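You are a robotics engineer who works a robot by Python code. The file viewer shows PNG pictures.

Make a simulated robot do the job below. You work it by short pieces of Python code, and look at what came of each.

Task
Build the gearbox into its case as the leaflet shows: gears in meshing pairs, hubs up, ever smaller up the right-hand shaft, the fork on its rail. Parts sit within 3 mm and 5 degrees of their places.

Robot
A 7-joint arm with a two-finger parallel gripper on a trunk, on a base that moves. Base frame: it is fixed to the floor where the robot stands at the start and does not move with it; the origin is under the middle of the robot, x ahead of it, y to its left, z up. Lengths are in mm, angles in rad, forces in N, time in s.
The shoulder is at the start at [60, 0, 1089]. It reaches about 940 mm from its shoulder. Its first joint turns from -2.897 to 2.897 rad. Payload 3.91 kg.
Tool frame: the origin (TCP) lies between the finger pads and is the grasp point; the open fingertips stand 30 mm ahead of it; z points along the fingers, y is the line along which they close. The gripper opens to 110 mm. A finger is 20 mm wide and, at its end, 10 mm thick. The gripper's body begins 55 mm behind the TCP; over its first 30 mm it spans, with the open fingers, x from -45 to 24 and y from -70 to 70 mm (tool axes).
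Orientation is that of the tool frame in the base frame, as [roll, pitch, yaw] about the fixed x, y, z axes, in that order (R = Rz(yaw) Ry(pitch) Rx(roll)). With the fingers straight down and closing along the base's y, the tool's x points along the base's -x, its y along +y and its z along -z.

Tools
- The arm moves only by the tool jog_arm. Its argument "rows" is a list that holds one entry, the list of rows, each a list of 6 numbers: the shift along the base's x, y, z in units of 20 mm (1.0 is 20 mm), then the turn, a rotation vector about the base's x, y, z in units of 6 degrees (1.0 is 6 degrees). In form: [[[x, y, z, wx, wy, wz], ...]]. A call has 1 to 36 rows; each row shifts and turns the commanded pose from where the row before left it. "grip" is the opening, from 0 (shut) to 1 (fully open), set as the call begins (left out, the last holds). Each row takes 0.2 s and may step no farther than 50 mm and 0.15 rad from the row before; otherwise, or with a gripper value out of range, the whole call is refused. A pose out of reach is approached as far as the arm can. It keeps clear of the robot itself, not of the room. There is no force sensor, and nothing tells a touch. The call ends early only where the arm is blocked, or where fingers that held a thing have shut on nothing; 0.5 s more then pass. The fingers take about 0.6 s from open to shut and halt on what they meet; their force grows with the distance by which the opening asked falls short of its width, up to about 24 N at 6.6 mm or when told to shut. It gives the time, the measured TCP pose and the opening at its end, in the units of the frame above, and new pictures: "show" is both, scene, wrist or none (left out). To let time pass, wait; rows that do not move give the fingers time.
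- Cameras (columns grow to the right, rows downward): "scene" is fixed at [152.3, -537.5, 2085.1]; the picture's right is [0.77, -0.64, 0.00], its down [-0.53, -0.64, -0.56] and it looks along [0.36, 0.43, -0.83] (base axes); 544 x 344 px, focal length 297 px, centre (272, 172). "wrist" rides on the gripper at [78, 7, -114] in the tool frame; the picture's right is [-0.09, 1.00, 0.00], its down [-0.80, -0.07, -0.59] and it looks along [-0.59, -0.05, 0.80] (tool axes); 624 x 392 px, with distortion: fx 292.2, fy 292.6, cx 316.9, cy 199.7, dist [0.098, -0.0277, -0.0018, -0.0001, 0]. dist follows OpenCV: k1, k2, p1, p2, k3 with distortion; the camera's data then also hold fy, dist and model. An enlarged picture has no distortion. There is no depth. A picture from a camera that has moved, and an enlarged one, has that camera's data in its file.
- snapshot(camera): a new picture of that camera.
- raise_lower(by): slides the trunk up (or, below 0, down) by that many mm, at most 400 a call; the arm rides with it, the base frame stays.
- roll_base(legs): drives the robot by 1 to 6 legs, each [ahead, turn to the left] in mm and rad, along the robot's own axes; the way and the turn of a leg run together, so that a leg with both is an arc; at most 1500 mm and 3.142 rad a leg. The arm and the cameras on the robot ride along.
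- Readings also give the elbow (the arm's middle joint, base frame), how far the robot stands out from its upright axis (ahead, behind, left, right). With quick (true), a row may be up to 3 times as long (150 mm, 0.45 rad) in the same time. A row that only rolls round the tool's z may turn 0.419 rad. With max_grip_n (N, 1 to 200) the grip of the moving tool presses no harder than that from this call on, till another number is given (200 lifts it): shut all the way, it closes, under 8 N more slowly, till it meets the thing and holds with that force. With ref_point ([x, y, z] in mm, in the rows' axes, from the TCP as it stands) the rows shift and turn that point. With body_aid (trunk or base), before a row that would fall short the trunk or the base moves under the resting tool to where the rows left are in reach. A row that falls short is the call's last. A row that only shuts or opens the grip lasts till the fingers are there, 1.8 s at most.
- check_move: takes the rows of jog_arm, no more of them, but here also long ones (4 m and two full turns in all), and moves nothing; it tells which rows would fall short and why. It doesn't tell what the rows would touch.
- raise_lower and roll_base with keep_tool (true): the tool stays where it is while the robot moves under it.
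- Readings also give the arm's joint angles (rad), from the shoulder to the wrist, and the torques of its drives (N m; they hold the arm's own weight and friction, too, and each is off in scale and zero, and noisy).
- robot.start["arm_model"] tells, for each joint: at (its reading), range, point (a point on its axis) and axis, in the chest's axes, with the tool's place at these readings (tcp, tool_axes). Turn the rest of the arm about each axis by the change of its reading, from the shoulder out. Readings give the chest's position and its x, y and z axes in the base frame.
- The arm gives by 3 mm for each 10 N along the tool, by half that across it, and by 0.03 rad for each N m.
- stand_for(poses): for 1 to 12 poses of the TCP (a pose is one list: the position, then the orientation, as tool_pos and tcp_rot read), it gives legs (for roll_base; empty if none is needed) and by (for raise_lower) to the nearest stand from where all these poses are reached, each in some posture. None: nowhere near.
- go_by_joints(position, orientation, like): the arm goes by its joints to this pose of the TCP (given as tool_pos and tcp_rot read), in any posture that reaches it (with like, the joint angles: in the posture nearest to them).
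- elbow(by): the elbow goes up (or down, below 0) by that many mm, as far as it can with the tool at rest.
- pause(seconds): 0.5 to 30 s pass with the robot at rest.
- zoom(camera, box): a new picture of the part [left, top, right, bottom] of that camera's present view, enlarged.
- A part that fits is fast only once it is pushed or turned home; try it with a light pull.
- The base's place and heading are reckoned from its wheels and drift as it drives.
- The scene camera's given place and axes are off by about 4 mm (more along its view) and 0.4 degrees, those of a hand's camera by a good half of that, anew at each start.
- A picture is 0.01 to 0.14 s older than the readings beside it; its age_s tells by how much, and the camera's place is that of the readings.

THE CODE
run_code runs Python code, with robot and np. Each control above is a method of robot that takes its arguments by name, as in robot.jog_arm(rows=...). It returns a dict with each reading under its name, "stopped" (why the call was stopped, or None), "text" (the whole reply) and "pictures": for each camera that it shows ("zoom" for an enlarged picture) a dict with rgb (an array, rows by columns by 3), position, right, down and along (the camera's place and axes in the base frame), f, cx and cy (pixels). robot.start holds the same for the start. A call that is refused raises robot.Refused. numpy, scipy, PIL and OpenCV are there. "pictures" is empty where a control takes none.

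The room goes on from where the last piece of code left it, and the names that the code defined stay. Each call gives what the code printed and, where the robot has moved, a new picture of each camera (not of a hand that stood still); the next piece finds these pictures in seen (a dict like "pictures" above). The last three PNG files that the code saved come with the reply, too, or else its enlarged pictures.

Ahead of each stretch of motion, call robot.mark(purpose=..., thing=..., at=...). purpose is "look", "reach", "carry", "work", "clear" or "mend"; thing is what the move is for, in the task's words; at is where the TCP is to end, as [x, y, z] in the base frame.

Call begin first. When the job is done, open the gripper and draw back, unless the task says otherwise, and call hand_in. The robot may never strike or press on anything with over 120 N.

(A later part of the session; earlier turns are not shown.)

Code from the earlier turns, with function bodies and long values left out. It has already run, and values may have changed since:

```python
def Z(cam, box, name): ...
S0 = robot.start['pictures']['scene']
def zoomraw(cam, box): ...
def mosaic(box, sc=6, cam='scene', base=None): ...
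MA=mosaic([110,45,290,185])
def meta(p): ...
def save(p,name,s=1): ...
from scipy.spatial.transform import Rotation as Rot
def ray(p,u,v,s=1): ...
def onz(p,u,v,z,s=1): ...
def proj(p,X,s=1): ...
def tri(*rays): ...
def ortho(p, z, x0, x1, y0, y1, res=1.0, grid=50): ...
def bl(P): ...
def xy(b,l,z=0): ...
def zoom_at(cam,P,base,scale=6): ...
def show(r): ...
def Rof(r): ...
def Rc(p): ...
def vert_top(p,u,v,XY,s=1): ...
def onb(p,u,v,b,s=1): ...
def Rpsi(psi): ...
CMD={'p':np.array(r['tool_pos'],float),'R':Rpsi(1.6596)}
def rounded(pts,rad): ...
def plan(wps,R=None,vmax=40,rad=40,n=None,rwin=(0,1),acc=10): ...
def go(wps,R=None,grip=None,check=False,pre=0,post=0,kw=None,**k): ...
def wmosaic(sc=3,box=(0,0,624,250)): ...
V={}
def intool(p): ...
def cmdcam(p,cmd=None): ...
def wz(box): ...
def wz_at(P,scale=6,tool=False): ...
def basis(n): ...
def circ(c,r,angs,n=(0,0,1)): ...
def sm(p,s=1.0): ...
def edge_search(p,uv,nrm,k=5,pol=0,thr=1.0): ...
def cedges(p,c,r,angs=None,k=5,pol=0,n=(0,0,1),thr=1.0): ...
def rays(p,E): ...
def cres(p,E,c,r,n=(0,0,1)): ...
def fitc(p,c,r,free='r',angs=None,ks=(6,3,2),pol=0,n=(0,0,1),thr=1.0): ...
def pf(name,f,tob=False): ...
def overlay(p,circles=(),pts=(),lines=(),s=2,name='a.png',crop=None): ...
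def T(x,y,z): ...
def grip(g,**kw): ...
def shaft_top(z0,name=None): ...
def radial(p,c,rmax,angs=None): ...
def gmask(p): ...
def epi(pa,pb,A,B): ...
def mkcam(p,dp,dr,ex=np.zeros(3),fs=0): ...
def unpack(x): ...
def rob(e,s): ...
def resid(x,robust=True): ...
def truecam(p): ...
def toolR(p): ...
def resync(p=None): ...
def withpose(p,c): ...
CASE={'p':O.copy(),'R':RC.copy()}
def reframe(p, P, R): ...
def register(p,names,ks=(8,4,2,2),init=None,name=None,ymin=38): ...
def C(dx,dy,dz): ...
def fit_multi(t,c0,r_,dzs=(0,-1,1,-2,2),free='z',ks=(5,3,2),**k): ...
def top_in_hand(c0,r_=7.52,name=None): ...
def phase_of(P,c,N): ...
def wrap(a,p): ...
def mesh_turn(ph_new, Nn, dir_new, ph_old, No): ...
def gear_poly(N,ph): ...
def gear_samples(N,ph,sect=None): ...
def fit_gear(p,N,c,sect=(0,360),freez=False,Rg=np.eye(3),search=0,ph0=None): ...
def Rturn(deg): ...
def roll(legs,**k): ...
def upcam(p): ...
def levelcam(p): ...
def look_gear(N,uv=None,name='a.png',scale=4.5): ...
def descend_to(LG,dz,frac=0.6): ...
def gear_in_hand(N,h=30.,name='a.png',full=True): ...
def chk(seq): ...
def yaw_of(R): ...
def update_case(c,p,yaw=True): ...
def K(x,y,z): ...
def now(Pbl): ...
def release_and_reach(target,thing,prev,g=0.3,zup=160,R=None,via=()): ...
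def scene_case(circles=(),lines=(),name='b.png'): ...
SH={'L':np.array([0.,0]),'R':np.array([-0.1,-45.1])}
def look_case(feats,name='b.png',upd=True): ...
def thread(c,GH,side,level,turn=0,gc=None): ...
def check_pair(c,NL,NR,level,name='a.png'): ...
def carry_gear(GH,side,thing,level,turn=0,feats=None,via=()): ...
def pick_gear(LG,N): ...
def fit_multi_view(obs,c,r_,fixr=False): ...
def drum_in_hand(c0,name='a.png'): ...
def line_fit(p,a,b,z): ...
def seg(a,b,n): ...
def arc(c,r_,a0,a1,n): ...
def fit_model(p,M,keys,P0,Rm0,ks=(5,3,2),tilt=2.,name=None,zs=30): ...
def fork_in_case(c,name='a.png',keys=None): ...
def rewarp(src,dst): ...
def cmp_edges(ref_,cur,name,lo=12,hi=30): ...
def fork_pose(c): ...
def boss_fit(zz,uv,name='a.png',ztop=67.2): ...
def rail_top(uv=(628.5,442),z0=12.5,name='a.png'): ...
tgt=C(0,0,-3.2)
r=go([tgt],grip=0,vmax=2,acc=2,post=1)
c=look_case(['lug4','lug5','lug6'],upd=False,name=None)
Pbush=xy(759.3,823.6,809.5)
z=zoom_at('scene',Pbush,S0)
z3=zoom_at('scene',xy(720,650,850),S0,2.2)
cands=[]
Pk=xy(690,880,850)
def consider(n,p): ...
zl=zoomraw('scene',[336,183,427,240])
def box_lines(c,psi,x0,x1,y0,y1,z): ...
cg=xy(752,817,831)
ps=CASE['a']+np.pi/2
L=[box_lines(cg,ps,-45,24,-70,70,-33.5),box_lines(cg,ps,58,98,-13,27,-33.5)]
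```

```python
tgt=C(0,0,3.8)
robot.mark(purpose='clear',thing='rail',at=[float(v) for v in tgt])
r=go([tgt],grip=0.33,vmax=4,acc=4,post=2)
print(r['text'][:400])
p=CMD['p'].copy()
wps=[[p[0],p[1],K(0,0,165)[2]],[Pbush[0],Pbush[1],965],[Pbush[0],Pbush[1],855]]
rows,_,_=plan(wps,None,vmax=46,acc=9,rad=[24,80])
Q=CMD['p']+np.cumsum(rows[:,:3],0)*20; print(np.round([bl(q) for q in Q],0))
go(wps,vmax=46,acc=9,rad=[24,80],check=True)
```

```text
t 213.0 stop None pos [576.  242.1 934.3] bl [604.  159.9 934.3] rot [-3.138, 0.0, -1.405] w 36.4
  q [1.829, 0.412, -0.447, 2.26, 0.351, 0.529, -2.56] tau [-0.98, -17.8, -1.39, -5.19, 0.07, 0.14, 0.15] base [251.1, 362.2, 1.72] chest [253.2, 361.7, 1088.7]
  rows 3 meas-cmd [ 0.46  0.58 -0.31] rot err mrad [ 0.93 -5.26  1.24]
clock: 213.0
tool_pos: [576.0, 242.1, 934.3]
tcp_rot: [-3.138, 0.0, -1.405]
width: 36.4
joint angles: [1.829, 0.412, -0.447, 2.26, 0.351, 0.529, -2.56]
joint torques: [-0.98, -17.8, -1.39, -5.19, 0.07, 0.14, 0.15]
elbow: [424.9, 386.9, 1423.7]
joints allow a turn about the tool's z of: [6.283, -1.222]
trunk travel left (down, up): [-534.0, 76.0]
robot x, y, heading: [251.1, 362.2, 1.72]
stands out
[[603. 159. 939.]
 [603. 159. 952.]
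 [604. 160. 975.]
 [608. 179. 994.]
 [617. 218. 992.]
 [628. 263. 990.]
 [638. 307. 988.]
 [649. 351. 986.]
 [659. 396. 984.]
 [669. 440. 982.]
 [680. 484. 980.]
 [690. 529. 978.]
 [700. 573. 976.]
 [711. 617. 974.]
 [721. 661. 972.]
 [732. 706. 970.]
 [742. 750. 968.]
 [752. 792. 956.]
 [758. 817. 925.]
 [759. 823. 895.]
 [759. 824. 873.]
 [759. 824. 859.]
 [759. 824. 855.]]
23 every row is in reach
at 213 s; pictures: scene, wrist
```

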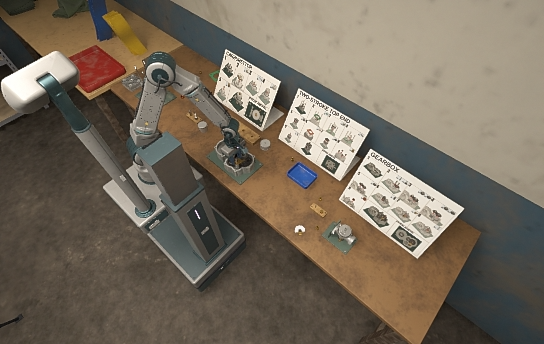

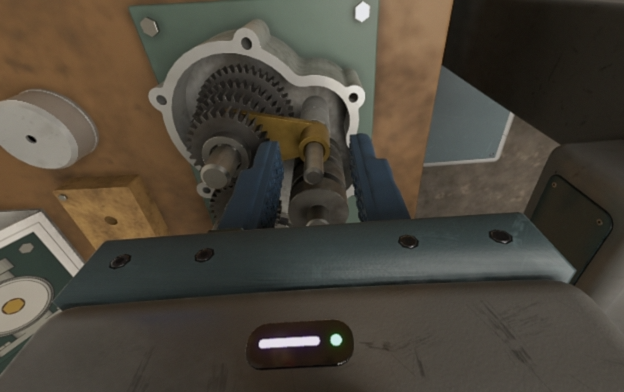

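```python
robot.mark(purpose='reach',thing='bush',at=[float(Pbush[0]),float(Pbush[1]),831.5])
r=go(wps,vmax=46,acc=9,rad=[24,80])
if r['stopped']: resync()
zr=wz_at([0,0,50],5,tool=True); t,Rm,psi=levelcam(zr)
overlay(t,[([0,0,-45.5],11.37),([0,0,-57.5],11.37)],name='a.png')
s_=scene_case([([-50.1,-45,67.2],8.9),([-50.1,-45,95.3],3.5)])
```

```text
t 218.0 stop None pos [638.5 920.  854.8] bl [759.89 822.58 854.8 ] rot [3.139, 0.001, -1.407] w 36.4
  q [0.702, 1.033, -0.218, 1.241, 0.243, 0.895, -0.983] tau [-0.26, -32.65, -1.42, -6.99, 0.16, 0.0, 0.1] base [251.1, 362.2, 1.72] chest [253.2, 362.0, 1088.3]
  rows 23 meas-cmd [ 0.73 -0.92 -0.2 ] rot err mrad [ 0.9   1.   -0.76]
at 218 s; pictures: scene, wrist, a.png, b.png
```

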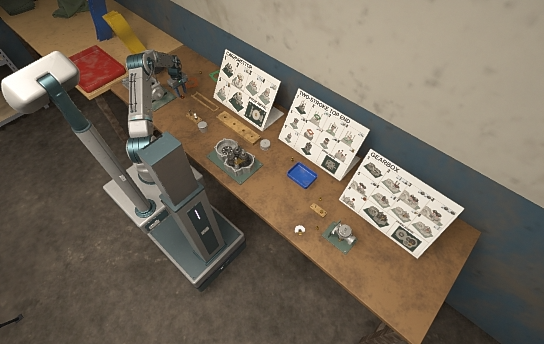

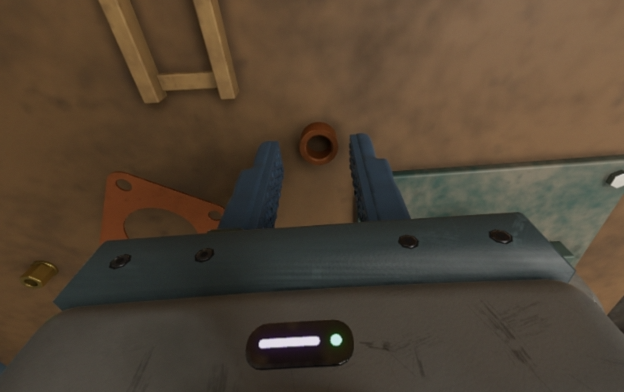

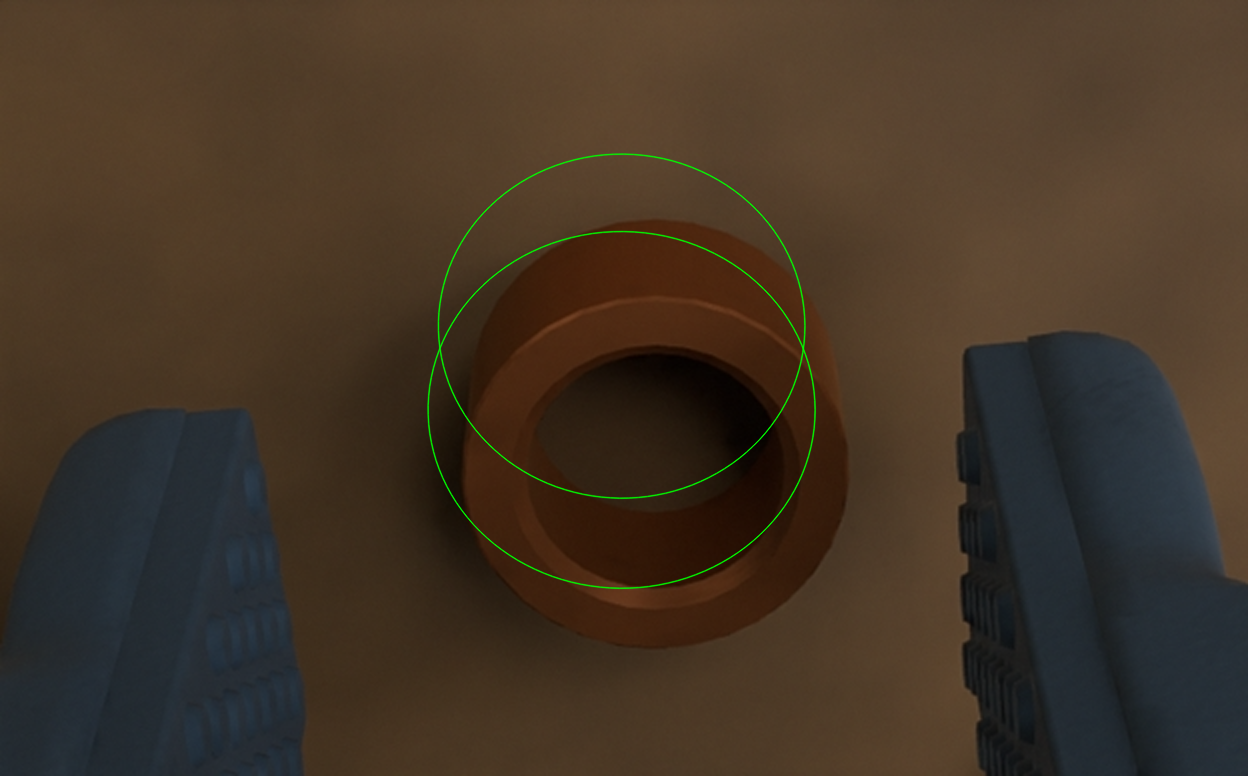

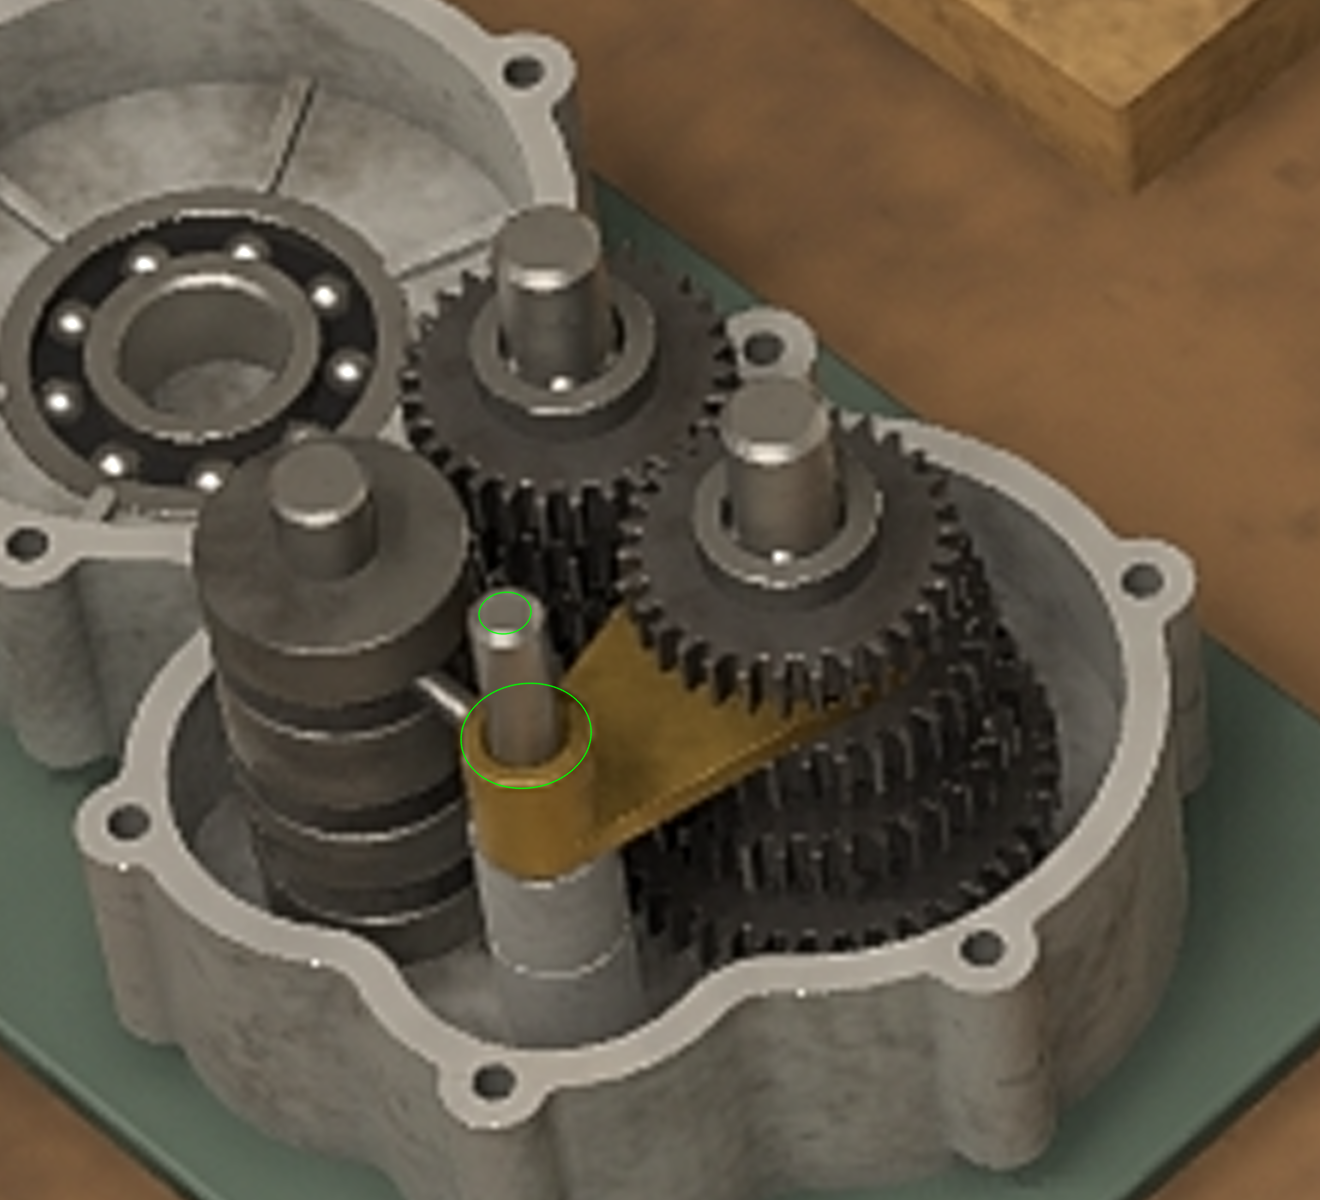

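```python
t['rgb']=np.clip(zr['rgb']*2.3,0,255).astype(np.uint8)
for zz_ in (-44,-45.5,-47):
    f1=fitc(t,onz(t,656.5,472,zz_,2),11.3,free='r',ks=(4,3,2),thr=.3); pf('outer',f1)
    f2=fitc(t,f1['c'],8.4,free='r',ks=(3,2,2),thr=.3); pf('   chamfer',f2)
    f3=fitc(t,f2['c']-[0,0,.8],7.7,free='r',ks=(2,2,2),thr=.3); pf('   bore',f3)
    f4=fitc(t,f1['c']-[0,0,11.7],f1['r'],free='',angs=np.arange(110,251,4.),ks=(4,3,2),thr=.3); pf('   foot',f4)
overlay(t,[(f['c'],f['r']) for f in (f1,f2,f3,f4)],[f['E'] for f in (f1,f2,f3,f4)],name='a.png')
```

```text
outer [  3.44   1.71 -44.  ] r 11.41 mad 0.030 n 83
   chamfer [  3.58   1.68 -44.  ] r 8.56 mad 0.011 n 88
   bore [  3.52   1.69 -44.8 ] r 7.63 mad 0.010 n 90
   foot [  3.57   1.68 -55.7 ] r 11.41 mad 0.009 n 36
outer [  4.19   1.66 -45.5 ] r 11.52 mad 0.031 n 83
   chamfer [  4.33   1.63 -45.5 ] r 8.64 mad 0.011 n 88
   bore [  4.26   1.64 -46.3 ] r 7.70 mad 0.011 n 90
   foot [  4.27   1.63 -57.2 ] r 11.52 mad 0.010 n 36
outer [  4.94   1.61 -47.  ] r 11.62 mad 0.031 n 83
   chamfer [  5.08   1.58 -47.  ] r 8.73 mad 0.011 n 88
   bore [  5.01   1.58 -47.8 ] r 7.78 mad 0.011 n 90
   foot [  4.98   1.59 -58.7 ] r 11.62 mad 0.012 n 36
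at 218 s; pictures: a.png
```

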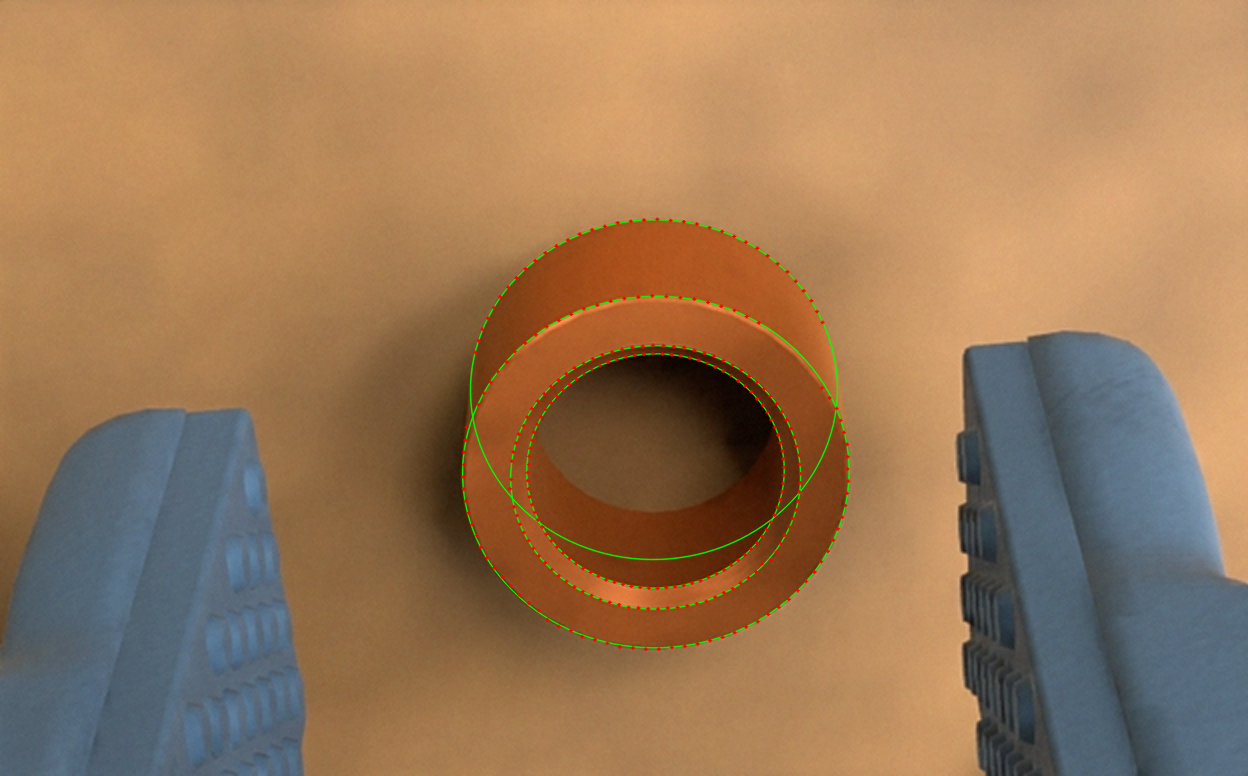

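```python
r=descend_to(dict(hub=dict(c=np.array([4.2,1.64])),psi=psi,Rm=Rm),23.0)
def bush_in_hand(c0=(0,0,22.4),name='a.png'):
    z=wz_at([0,0,26],6,tool=True); t=intool(z); t['rgb']=np.clip(t['rgb']*2.0,0,255).astype(np.uint8)
    best=None
    for dx in (0,-1,1,-2,2,-3,3):
        for dy in (0,-1,1):
            try: f=fitc(t,np.array(c0)+[dx,dy,0],8.63,free='z',ks=(4,3,2),thr=.3)
            except Exception: continue
            f['score']=(np.abs(cres(t,f['E'],f['c'],f['r']))<0.04).sum()-(100 if abs(f['c'][2]-c0[2])>5 else 0)
            if best is None or f['score']>best['score']: best=f
    pf('bush chamfer',best); f3=fitc(t,best['c']+[0,0,.95],7.7,free='z',ks=(2,2,2),thr=.3); pf('bore',f3)
    overlay(t,[(best['c'],8.63),(best['c'],11.5),(f3['c'],7.7)],[best['E'],f3['E']],name=name); return best['c']
cb=bush_in_hand()
```

```text
t 218.8 stop None pos [636.8 925.  833. ] bl [758.9  827.77 833.  ] rot [3.139, 0.001, -1.407] w 36.4
  q [0.686, 1.08, -0.237, 1.218, 0.276, 0.874, -0.993] tau [-0.12, -32.75, -1.1, -6.95, 0.16, 0.0, 0.11] base [251.1, 362.2, 1.72] chest [253.1, 362.1, 1088.5]
  rows 2 meas-cmd [1.58 0.24 1.  ] rot err mrad [ 0.95  2.49 -0.76]
bush chamfer [ 1.49  0.36 23.36] r 8.63 mad 0.012 n 89
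bore [ 1.5   0.36 24.28] r 7.70 mad 0.010 n 90
at 219 s; pictures: scene, wrist, a.png
```

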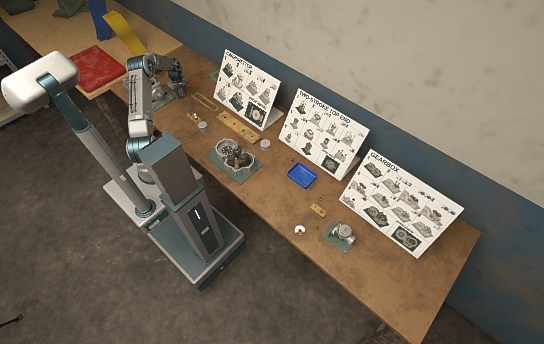

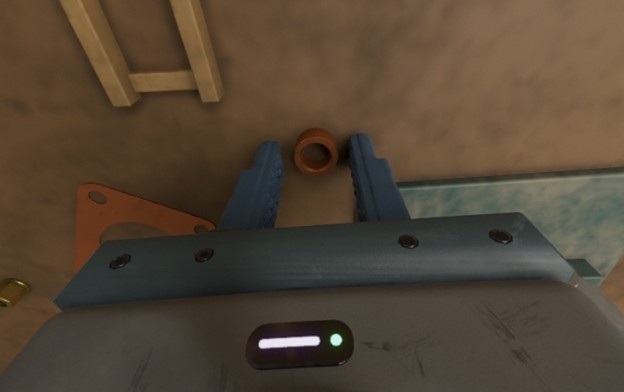

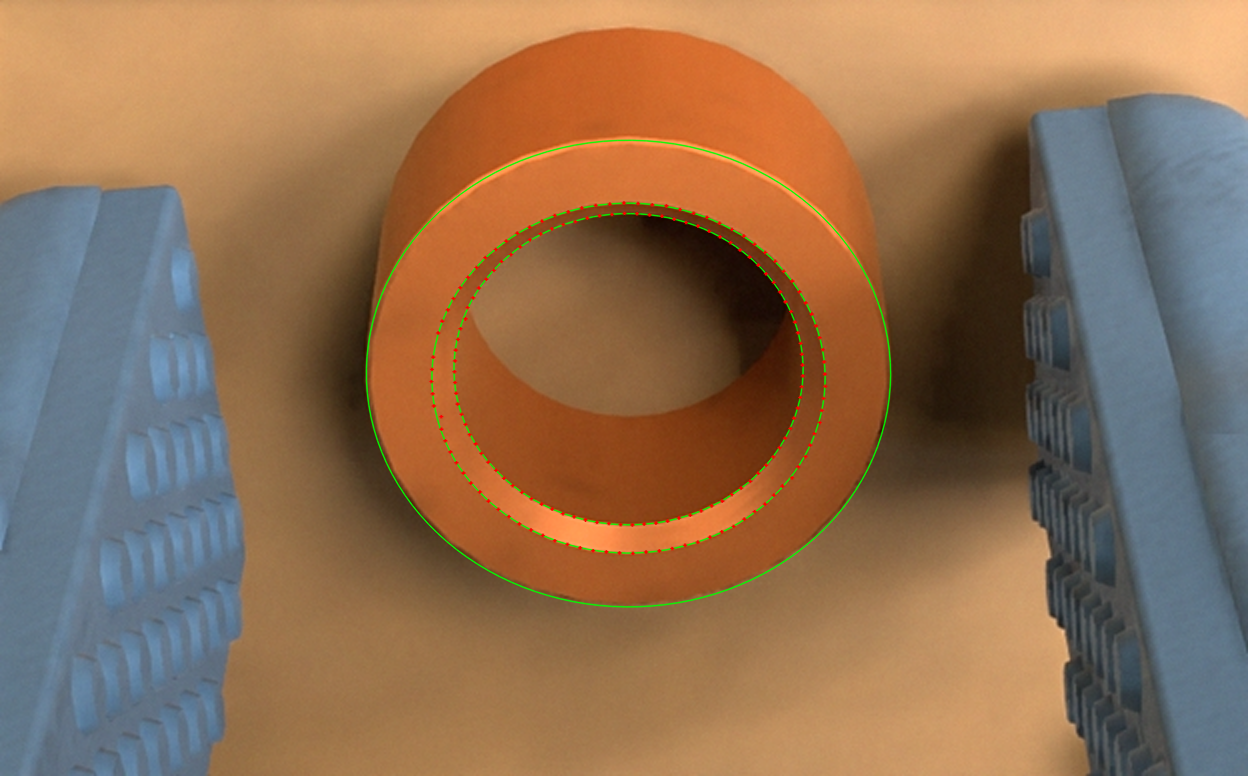

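```python
grip(0)
cb=bush_in_hand((1.5,-.25,23.3))
```

```text
t 219.4 stop None pos [635.9 924.6 832.2] bl [757.96 827.5  832.2 ] rot [3.139, 0.001, -1.407] w 21.6
  q [0.686, 1.079, -0.237, 1.225, 0.278, 0.871, -0.993] tau [-0.82, -32.77, -1.64, -7.05, 0.09, 0.12, 0.08] base [251.1, 362.2, 1.72] chest [253.2, 361.9, 1088.5]
  meas-cmd [ 0.68 -0.16  0.2 ] rot err mrad [ 0.95  2.49 -0.76]
bush chamfer [ 1.04 -0.22 23.11] r 8.63 mad 0.012 n 89
bore [ 1.01 -0.23 24.09] r 7.70 mad 0.011 n 88
at 219 s; pictures: scene, wrist, a.png
```

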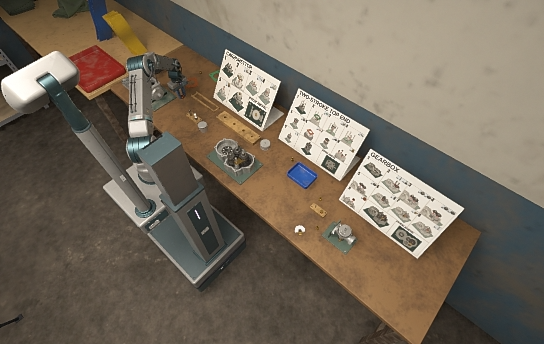

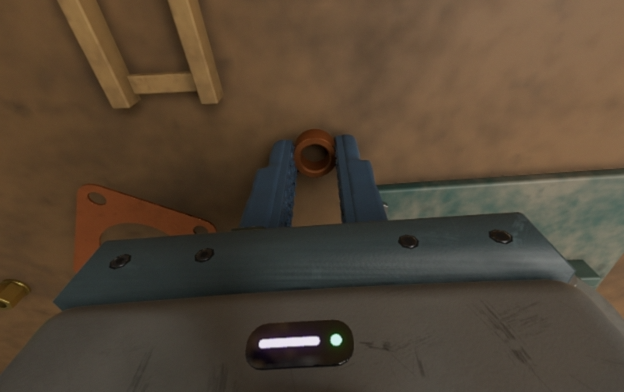

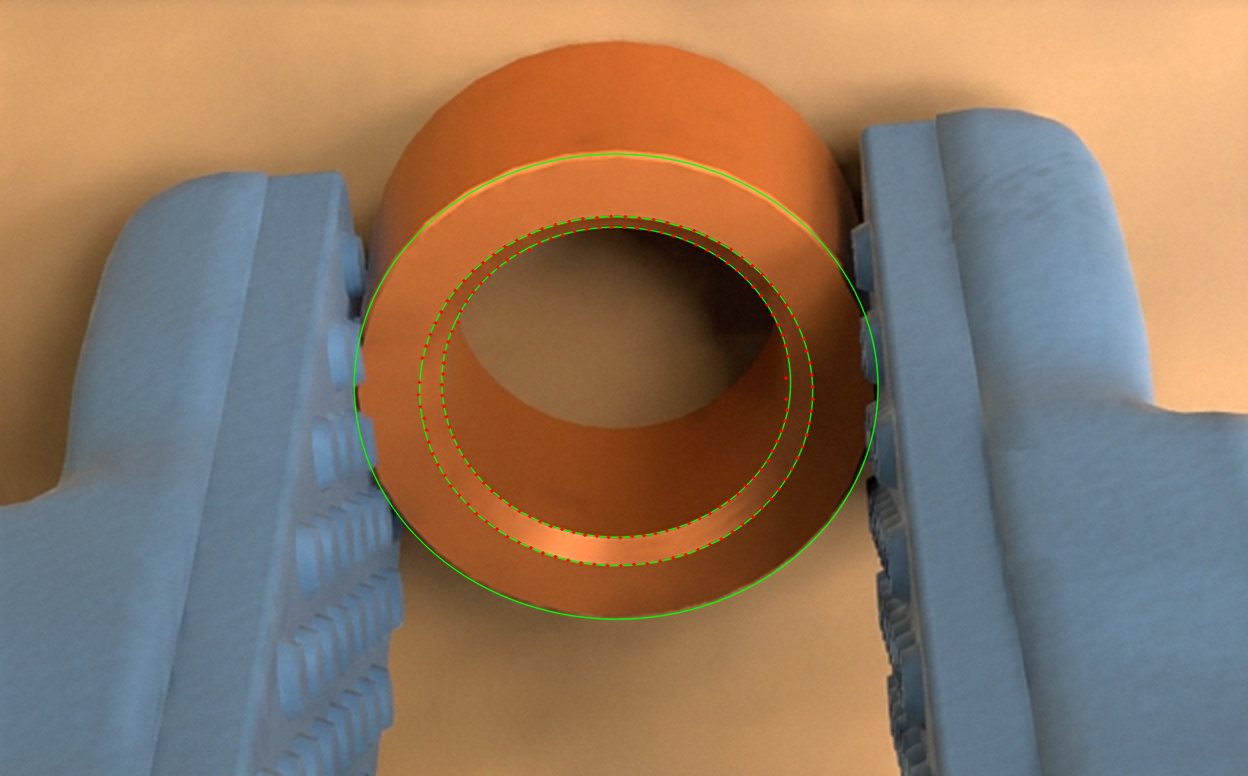

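```python
p=CMD['p'].copy()
robot.mark(purpose='carry',thing='bush',at=[float(v) for v in K(-0.2,-44,104)])
wps=[[p[0],p[1],965],K(-.2,-44,166),K(-.2,-44,134)]
rows,_,_=plan(wps,None,vmax=44,acc=8,rad=[85,24])
Q=CMD['p']+np.cumsum(rows[:,:3],0)*20; print(np.round([CASE['R'].T@(q-CASE['p']) for q in Q],0).tolist())
r=go(wps,grip=0,vmax=44,acc=8,rad=[85,24])
if r['stopped']: resync()
c=look_case(['lug4','lug5','lug6'],upd=True)
cb=bush_in_hand((1.0,-.25,23.1))
```

```text
[[108.0, 620.0, 6.0], [108.0, 620.0, 18.0], [108.0, 620.0, 37.0], [108.0, 619.0, 65.0], [107.0, 610.0, 99.0], [102.0, 580.0, 129.0], [95.0, 539.0, 139.0], [88.0, 497.0, 141.0], [81.0, 455.0, 143.0], [74.0, 412.0, 145.0], [67.0, 370.0, 147.0], [60.0, 327.0, 149.0], [53.0, 285.0, 151.0], [47.0, 242.0, 153.0], [40.0, 200.0, 155.0], [33.0, 158.0, 157.0], [26.0, 115.0, 159.0], [19.0, 73.0, 161.0], [12.0, 30.0, 163.0], [6.0, -4.0, 164.0], [2.0, -31.0, 164.0], [-0.0, -43.0, 150.0], [-0.0, -44.0, 138.0], [-0.0, -44.0, 134.0]]
t 224.5 stop None pos [626.7 253.9 963.8] bl [655.85 164.55 963.8 ] rot [3.139, 0.001, -1.407] w 21.6
  q [1.756, 0.424, -0.449, 2.107, 0.288, 0.672, -2.41] tau [-0.45, -19.32, -1.52, -5.64, 0.18, -0.06, 0.14] base [251.1, 362.2, 1.72] chest [253.2, 361.7, 1088.4]
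  rows 24 meas-cmd [1.45 1.4  0.04] rot err mrad [ 0.95  2.49 -0.76]
reg [ 0.09  1.64  0.08  0.16  0.52 -0.75] {'lug4': (72, 0.06), 'lug5': (72, 0.08), 'lug6': (72, 0.05)}
  TCP in case [  1.43 -43.17 133.45] tilt/yaw mrad [   1.92    2.89 1588.22]
case now [652.45 206.53 830.31] 0.14703000341235567
bush chamfer [ 1.04 -0.21 23.13] r 8.63 mad 0.010 n 90
bore [ 1.21 -0.19 23.75] r 7.70 mad 0.014 n 89
at 225 s; pictures: scene, wrist, b.png, a.png
```

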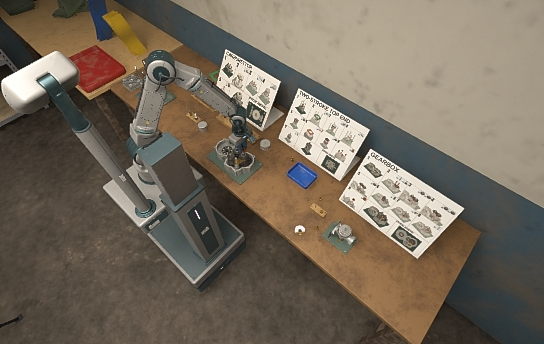

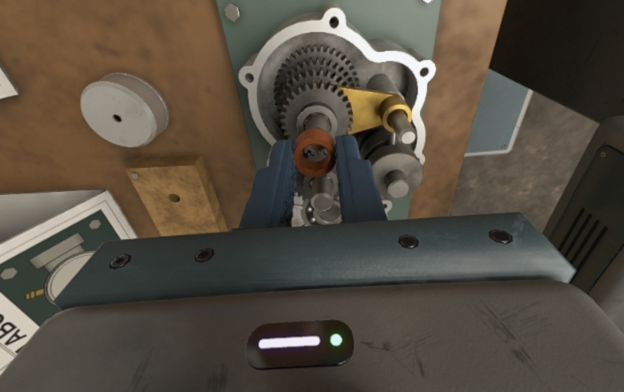

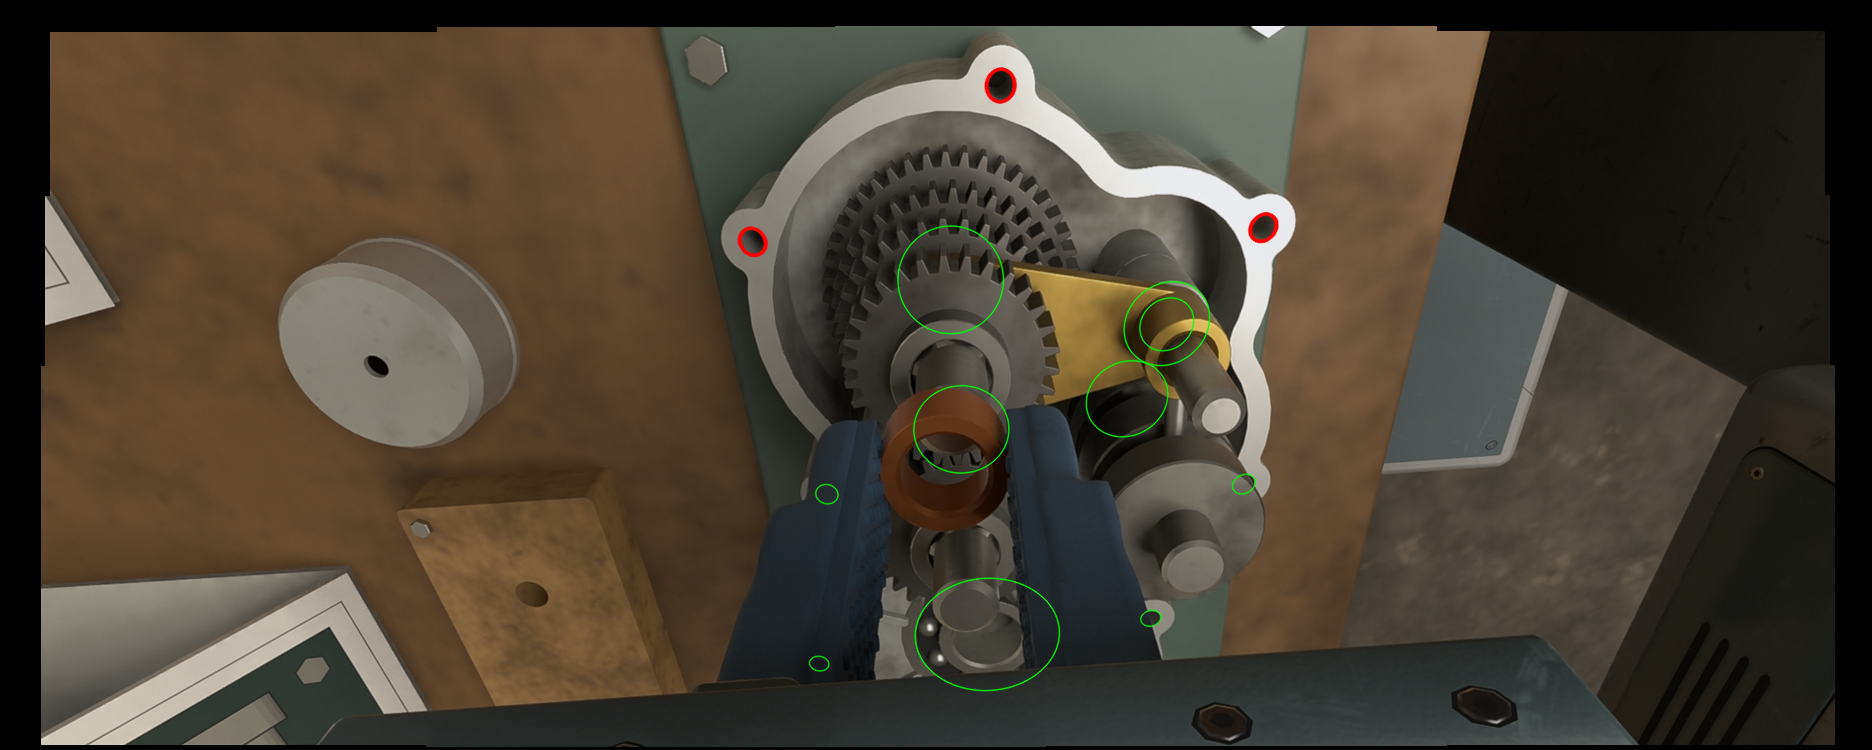

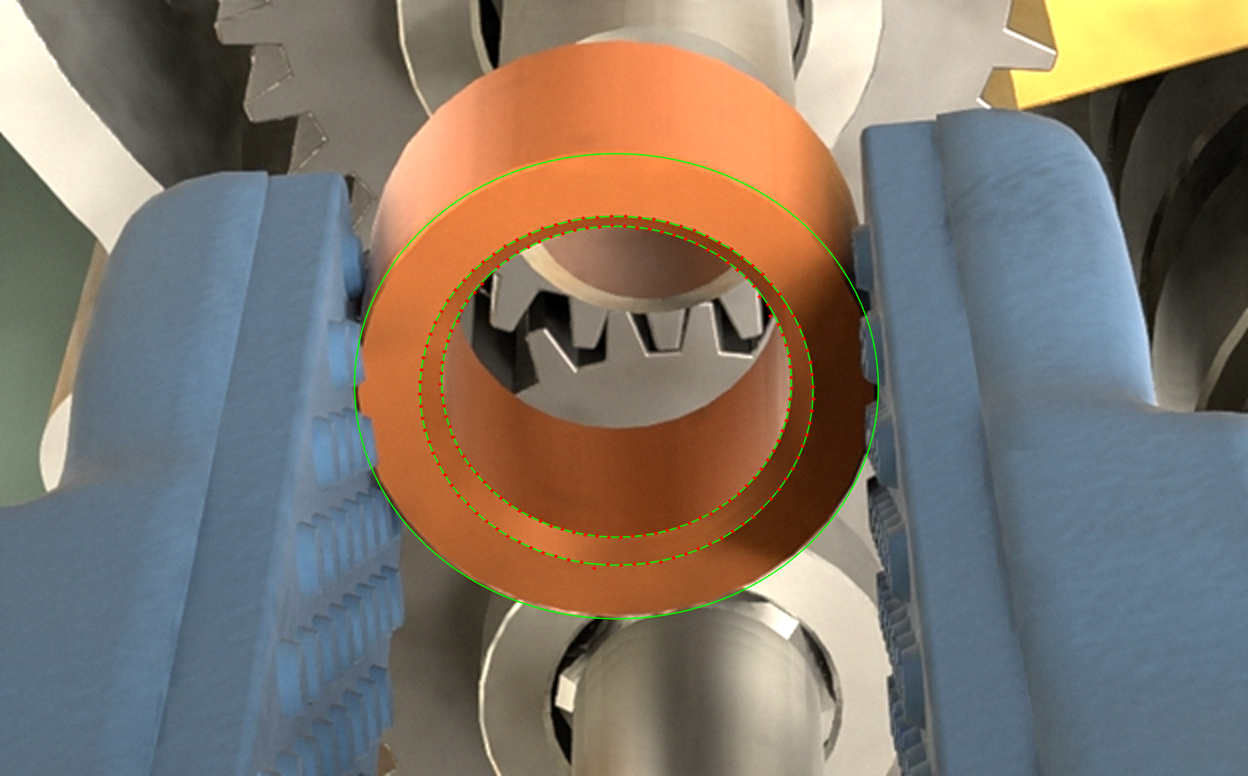

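```python
zs=withpose(wz_at([0,0,42],6,tool=True),c); zs['rgb']=np.clip(zs['rgb']*1.6,0,255).astype(np.uint8)
A=np.r_[np.arange(62,125,3.),np.arange(215,285,3.)]
fs=fitc(zs,[0,-45,89.6],7.52,free='',angs=A,ks=(5,3,2),thr=.4); pf('shaft',fs)
fh=fitc(zs,[0,-45,69],12,free='r',angs=np.arange(170,371,4.),ks=(5,3,2),thr=.4); pf('hub',fh)
Pb=c['P']+c['R']@np.array([1.04,-.21,35.1]); print('bush bottom',Pb, SH)
overlay(zs,[(fs['c'],7.52),(fh['c'],fh['r']),(Pb,11.5)],[fs['E'],fh['E']],name='a.png')
```

```text
shaft [  0.09 -45.08  89.6 ] r 7.52 mad 0.020 n 42
hub [ -0.28 -44.97  69.  ] r 12.28 mad 0.026 n 18
bush bottom [  1.55 -44.23  98.35] {'L': array([0., 0.]), 'R': array([ -0.1, -45.1])}
at 225 s; pictures: a.png
```

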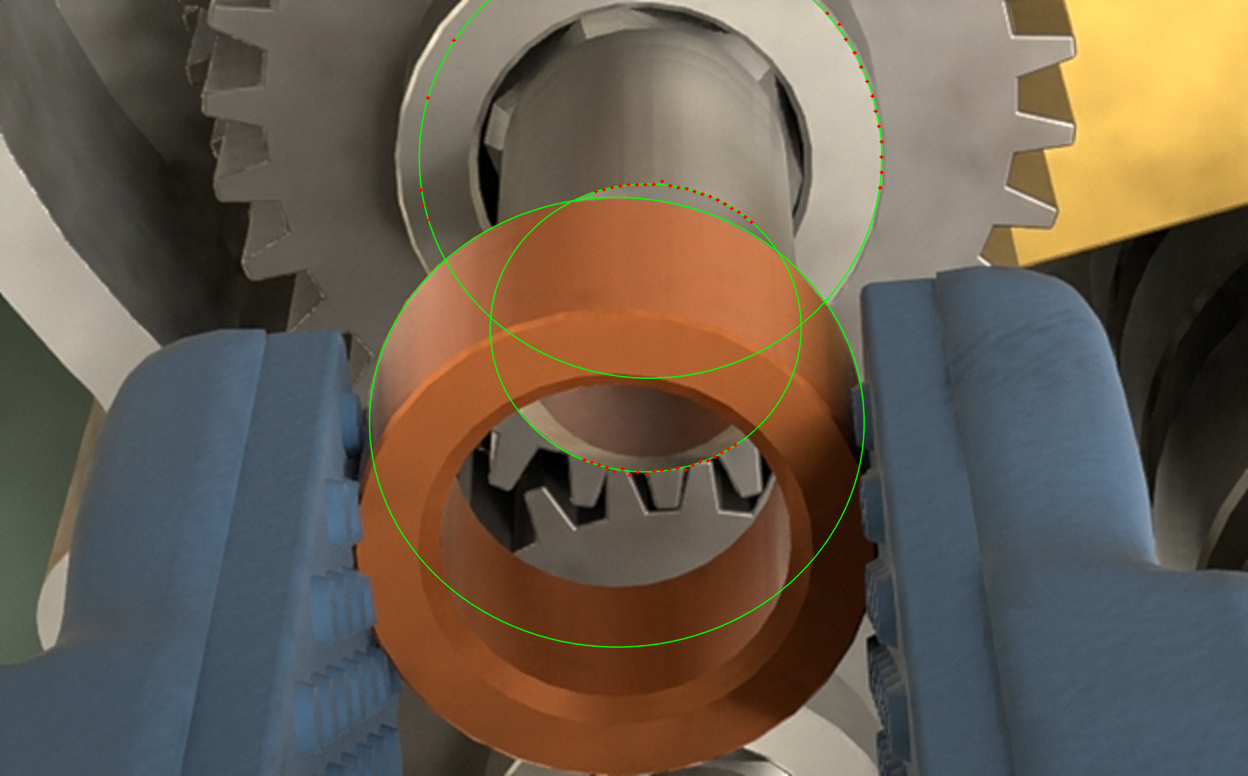

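```python
r=go([C(-1.45,-.85,-3),C(-1.45,-.85,-12)],grip=0,vmax=4,acc=2,rad=2)
if r['stopped']: resync()
c=look_case(['lug4','lug5','lug6'],upd=False,name=None)
cb=bush_in_hand((1.0,-.25,23.1))
Pb=c['P']+c['R']@(cb+[0,0,12]); print('bush bottom',Pb)
```

```text
t 226.1 stop None pos [626.3 252.8 952.6] bl [655.3  163.52 952.6 ] rot [3.137, 0.002, -1.407] w 21.6
  q [1.773, 0.447, -0.435, 2.114, 0.305, 0.646, -2.429] tau [-0.21, -19.09, -1.77, -5.92, 0.13, -0.39, 0.1] base [251.1, 362.2, 1.72] chest [253.2, 361.8, 1088.4]
  rows 6 meas-cmd [2.36 1.35 0.84] rot err mrad [ 1.61  4.62 -0.76]
reg [-2.01  0.02  0.32  0.11  0.48 -0.43] {'lug4': (72, 0.05), 'lug5': (72, 0.08), 'lug6': (72, 0.03)}
  TCP in case [  0.25 -44.34 121.72] tilt/yaw mrad [   3.61    2.62 1588.52]
bush chamfer [ 1.08 -0.21 23.05] r 8.63 mad 0.012 n 90
bore [ 1.11 -0.21 23.93] r 7.70 mad 0.013 n 90
bush bottom [  0.33 -45.39  86.68]
at 226 s; pictures: scene, wrist, a.png
```

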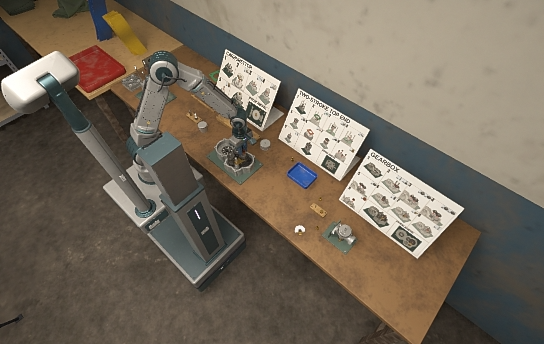

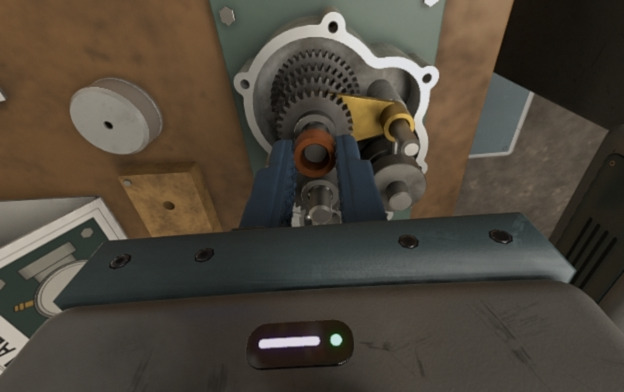

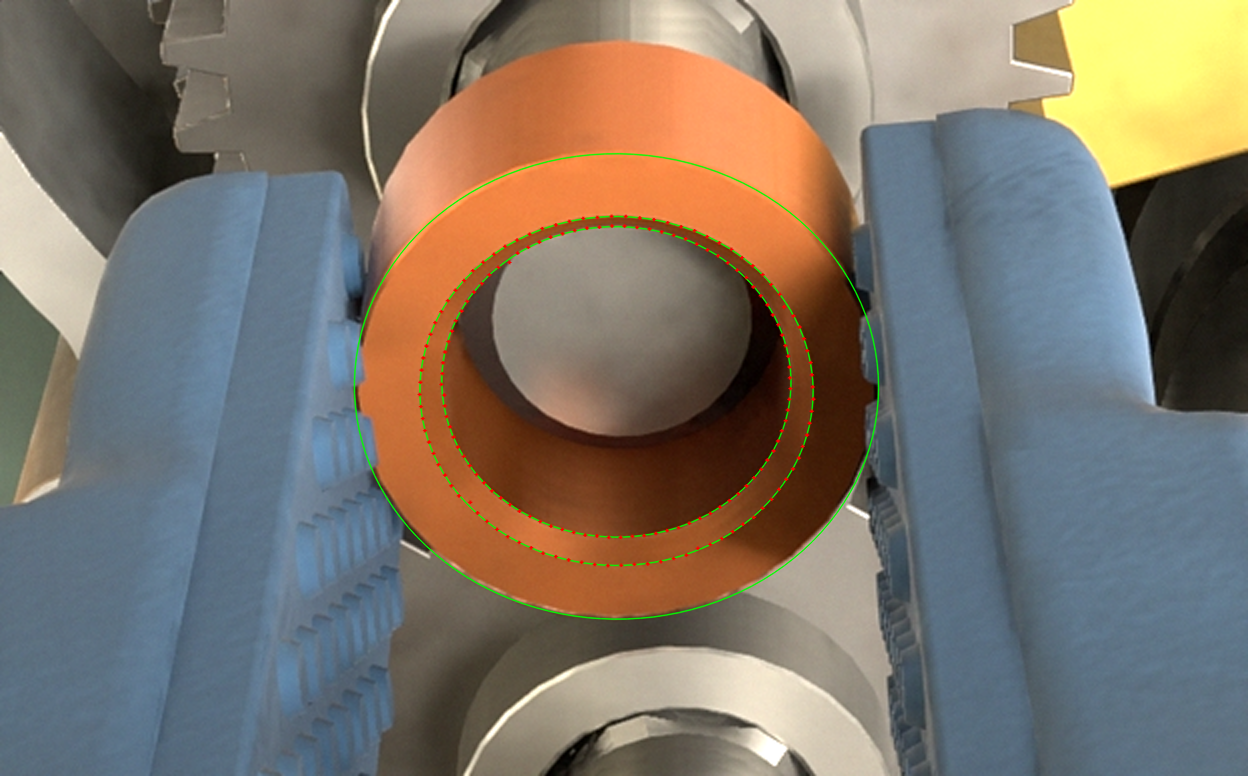

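```python
r=go([C(-.25,.2,-20.2)],grip=0,vmax=5,acc=2.5)
if r['stopped']: resync()
c=look_case(['lug4','lug5','lug6'],upd=False)
zs=withpose(wz_at([0,0,28],5,tool=True),c); zs['rgb']=np.clip(zs['rgb']*1.6,0,255).astype(np.uint8)
Pb=c['P']+c['R']@np.array([1.06,-.21,35.1]); print('bush bottom',Pb)
overlay(zs,[(Pb,11.5),(Pb+[0,0,12],11.5),([0,-45.05,69],13)],name='a.png')
```

```text
t 227.7 stop None pos [625.6 251.3 934.4] bl [654.4  162.13 934.4 ] rot [3.14, -0.001, -1.405] w 21.6
  q [1.798, 0.482, -0.408, 2.124, 0.333, 0.597, -2.456] tau [-0.68, -16.43, -2.1, -4.59, -0.01, -0.35, 0.19] base [251.1, 362.2, 1.72] chest [252.9, 361.9, 1088.6]
  rows 7 meas-cmd [ 1.94 -0.31  2.84] rot err mrad [-0.86  1.17  1.24]
reg [-2.13  1.02 -0.74  0.04 -0.08 -0.08] {'lug4': (72, 0.07), 'lug5': (72, 0.08), 'lug6': (72, 0.04)}
  TCP in case [ -0.29 -44.46 104.18] tilt/yaw mrad [   0.7     0.09 1589.09]
bush bottom [ -0.08 -45.5   69.08]
at 228 s; pictures: scene, wrist, b.png, a.png
```

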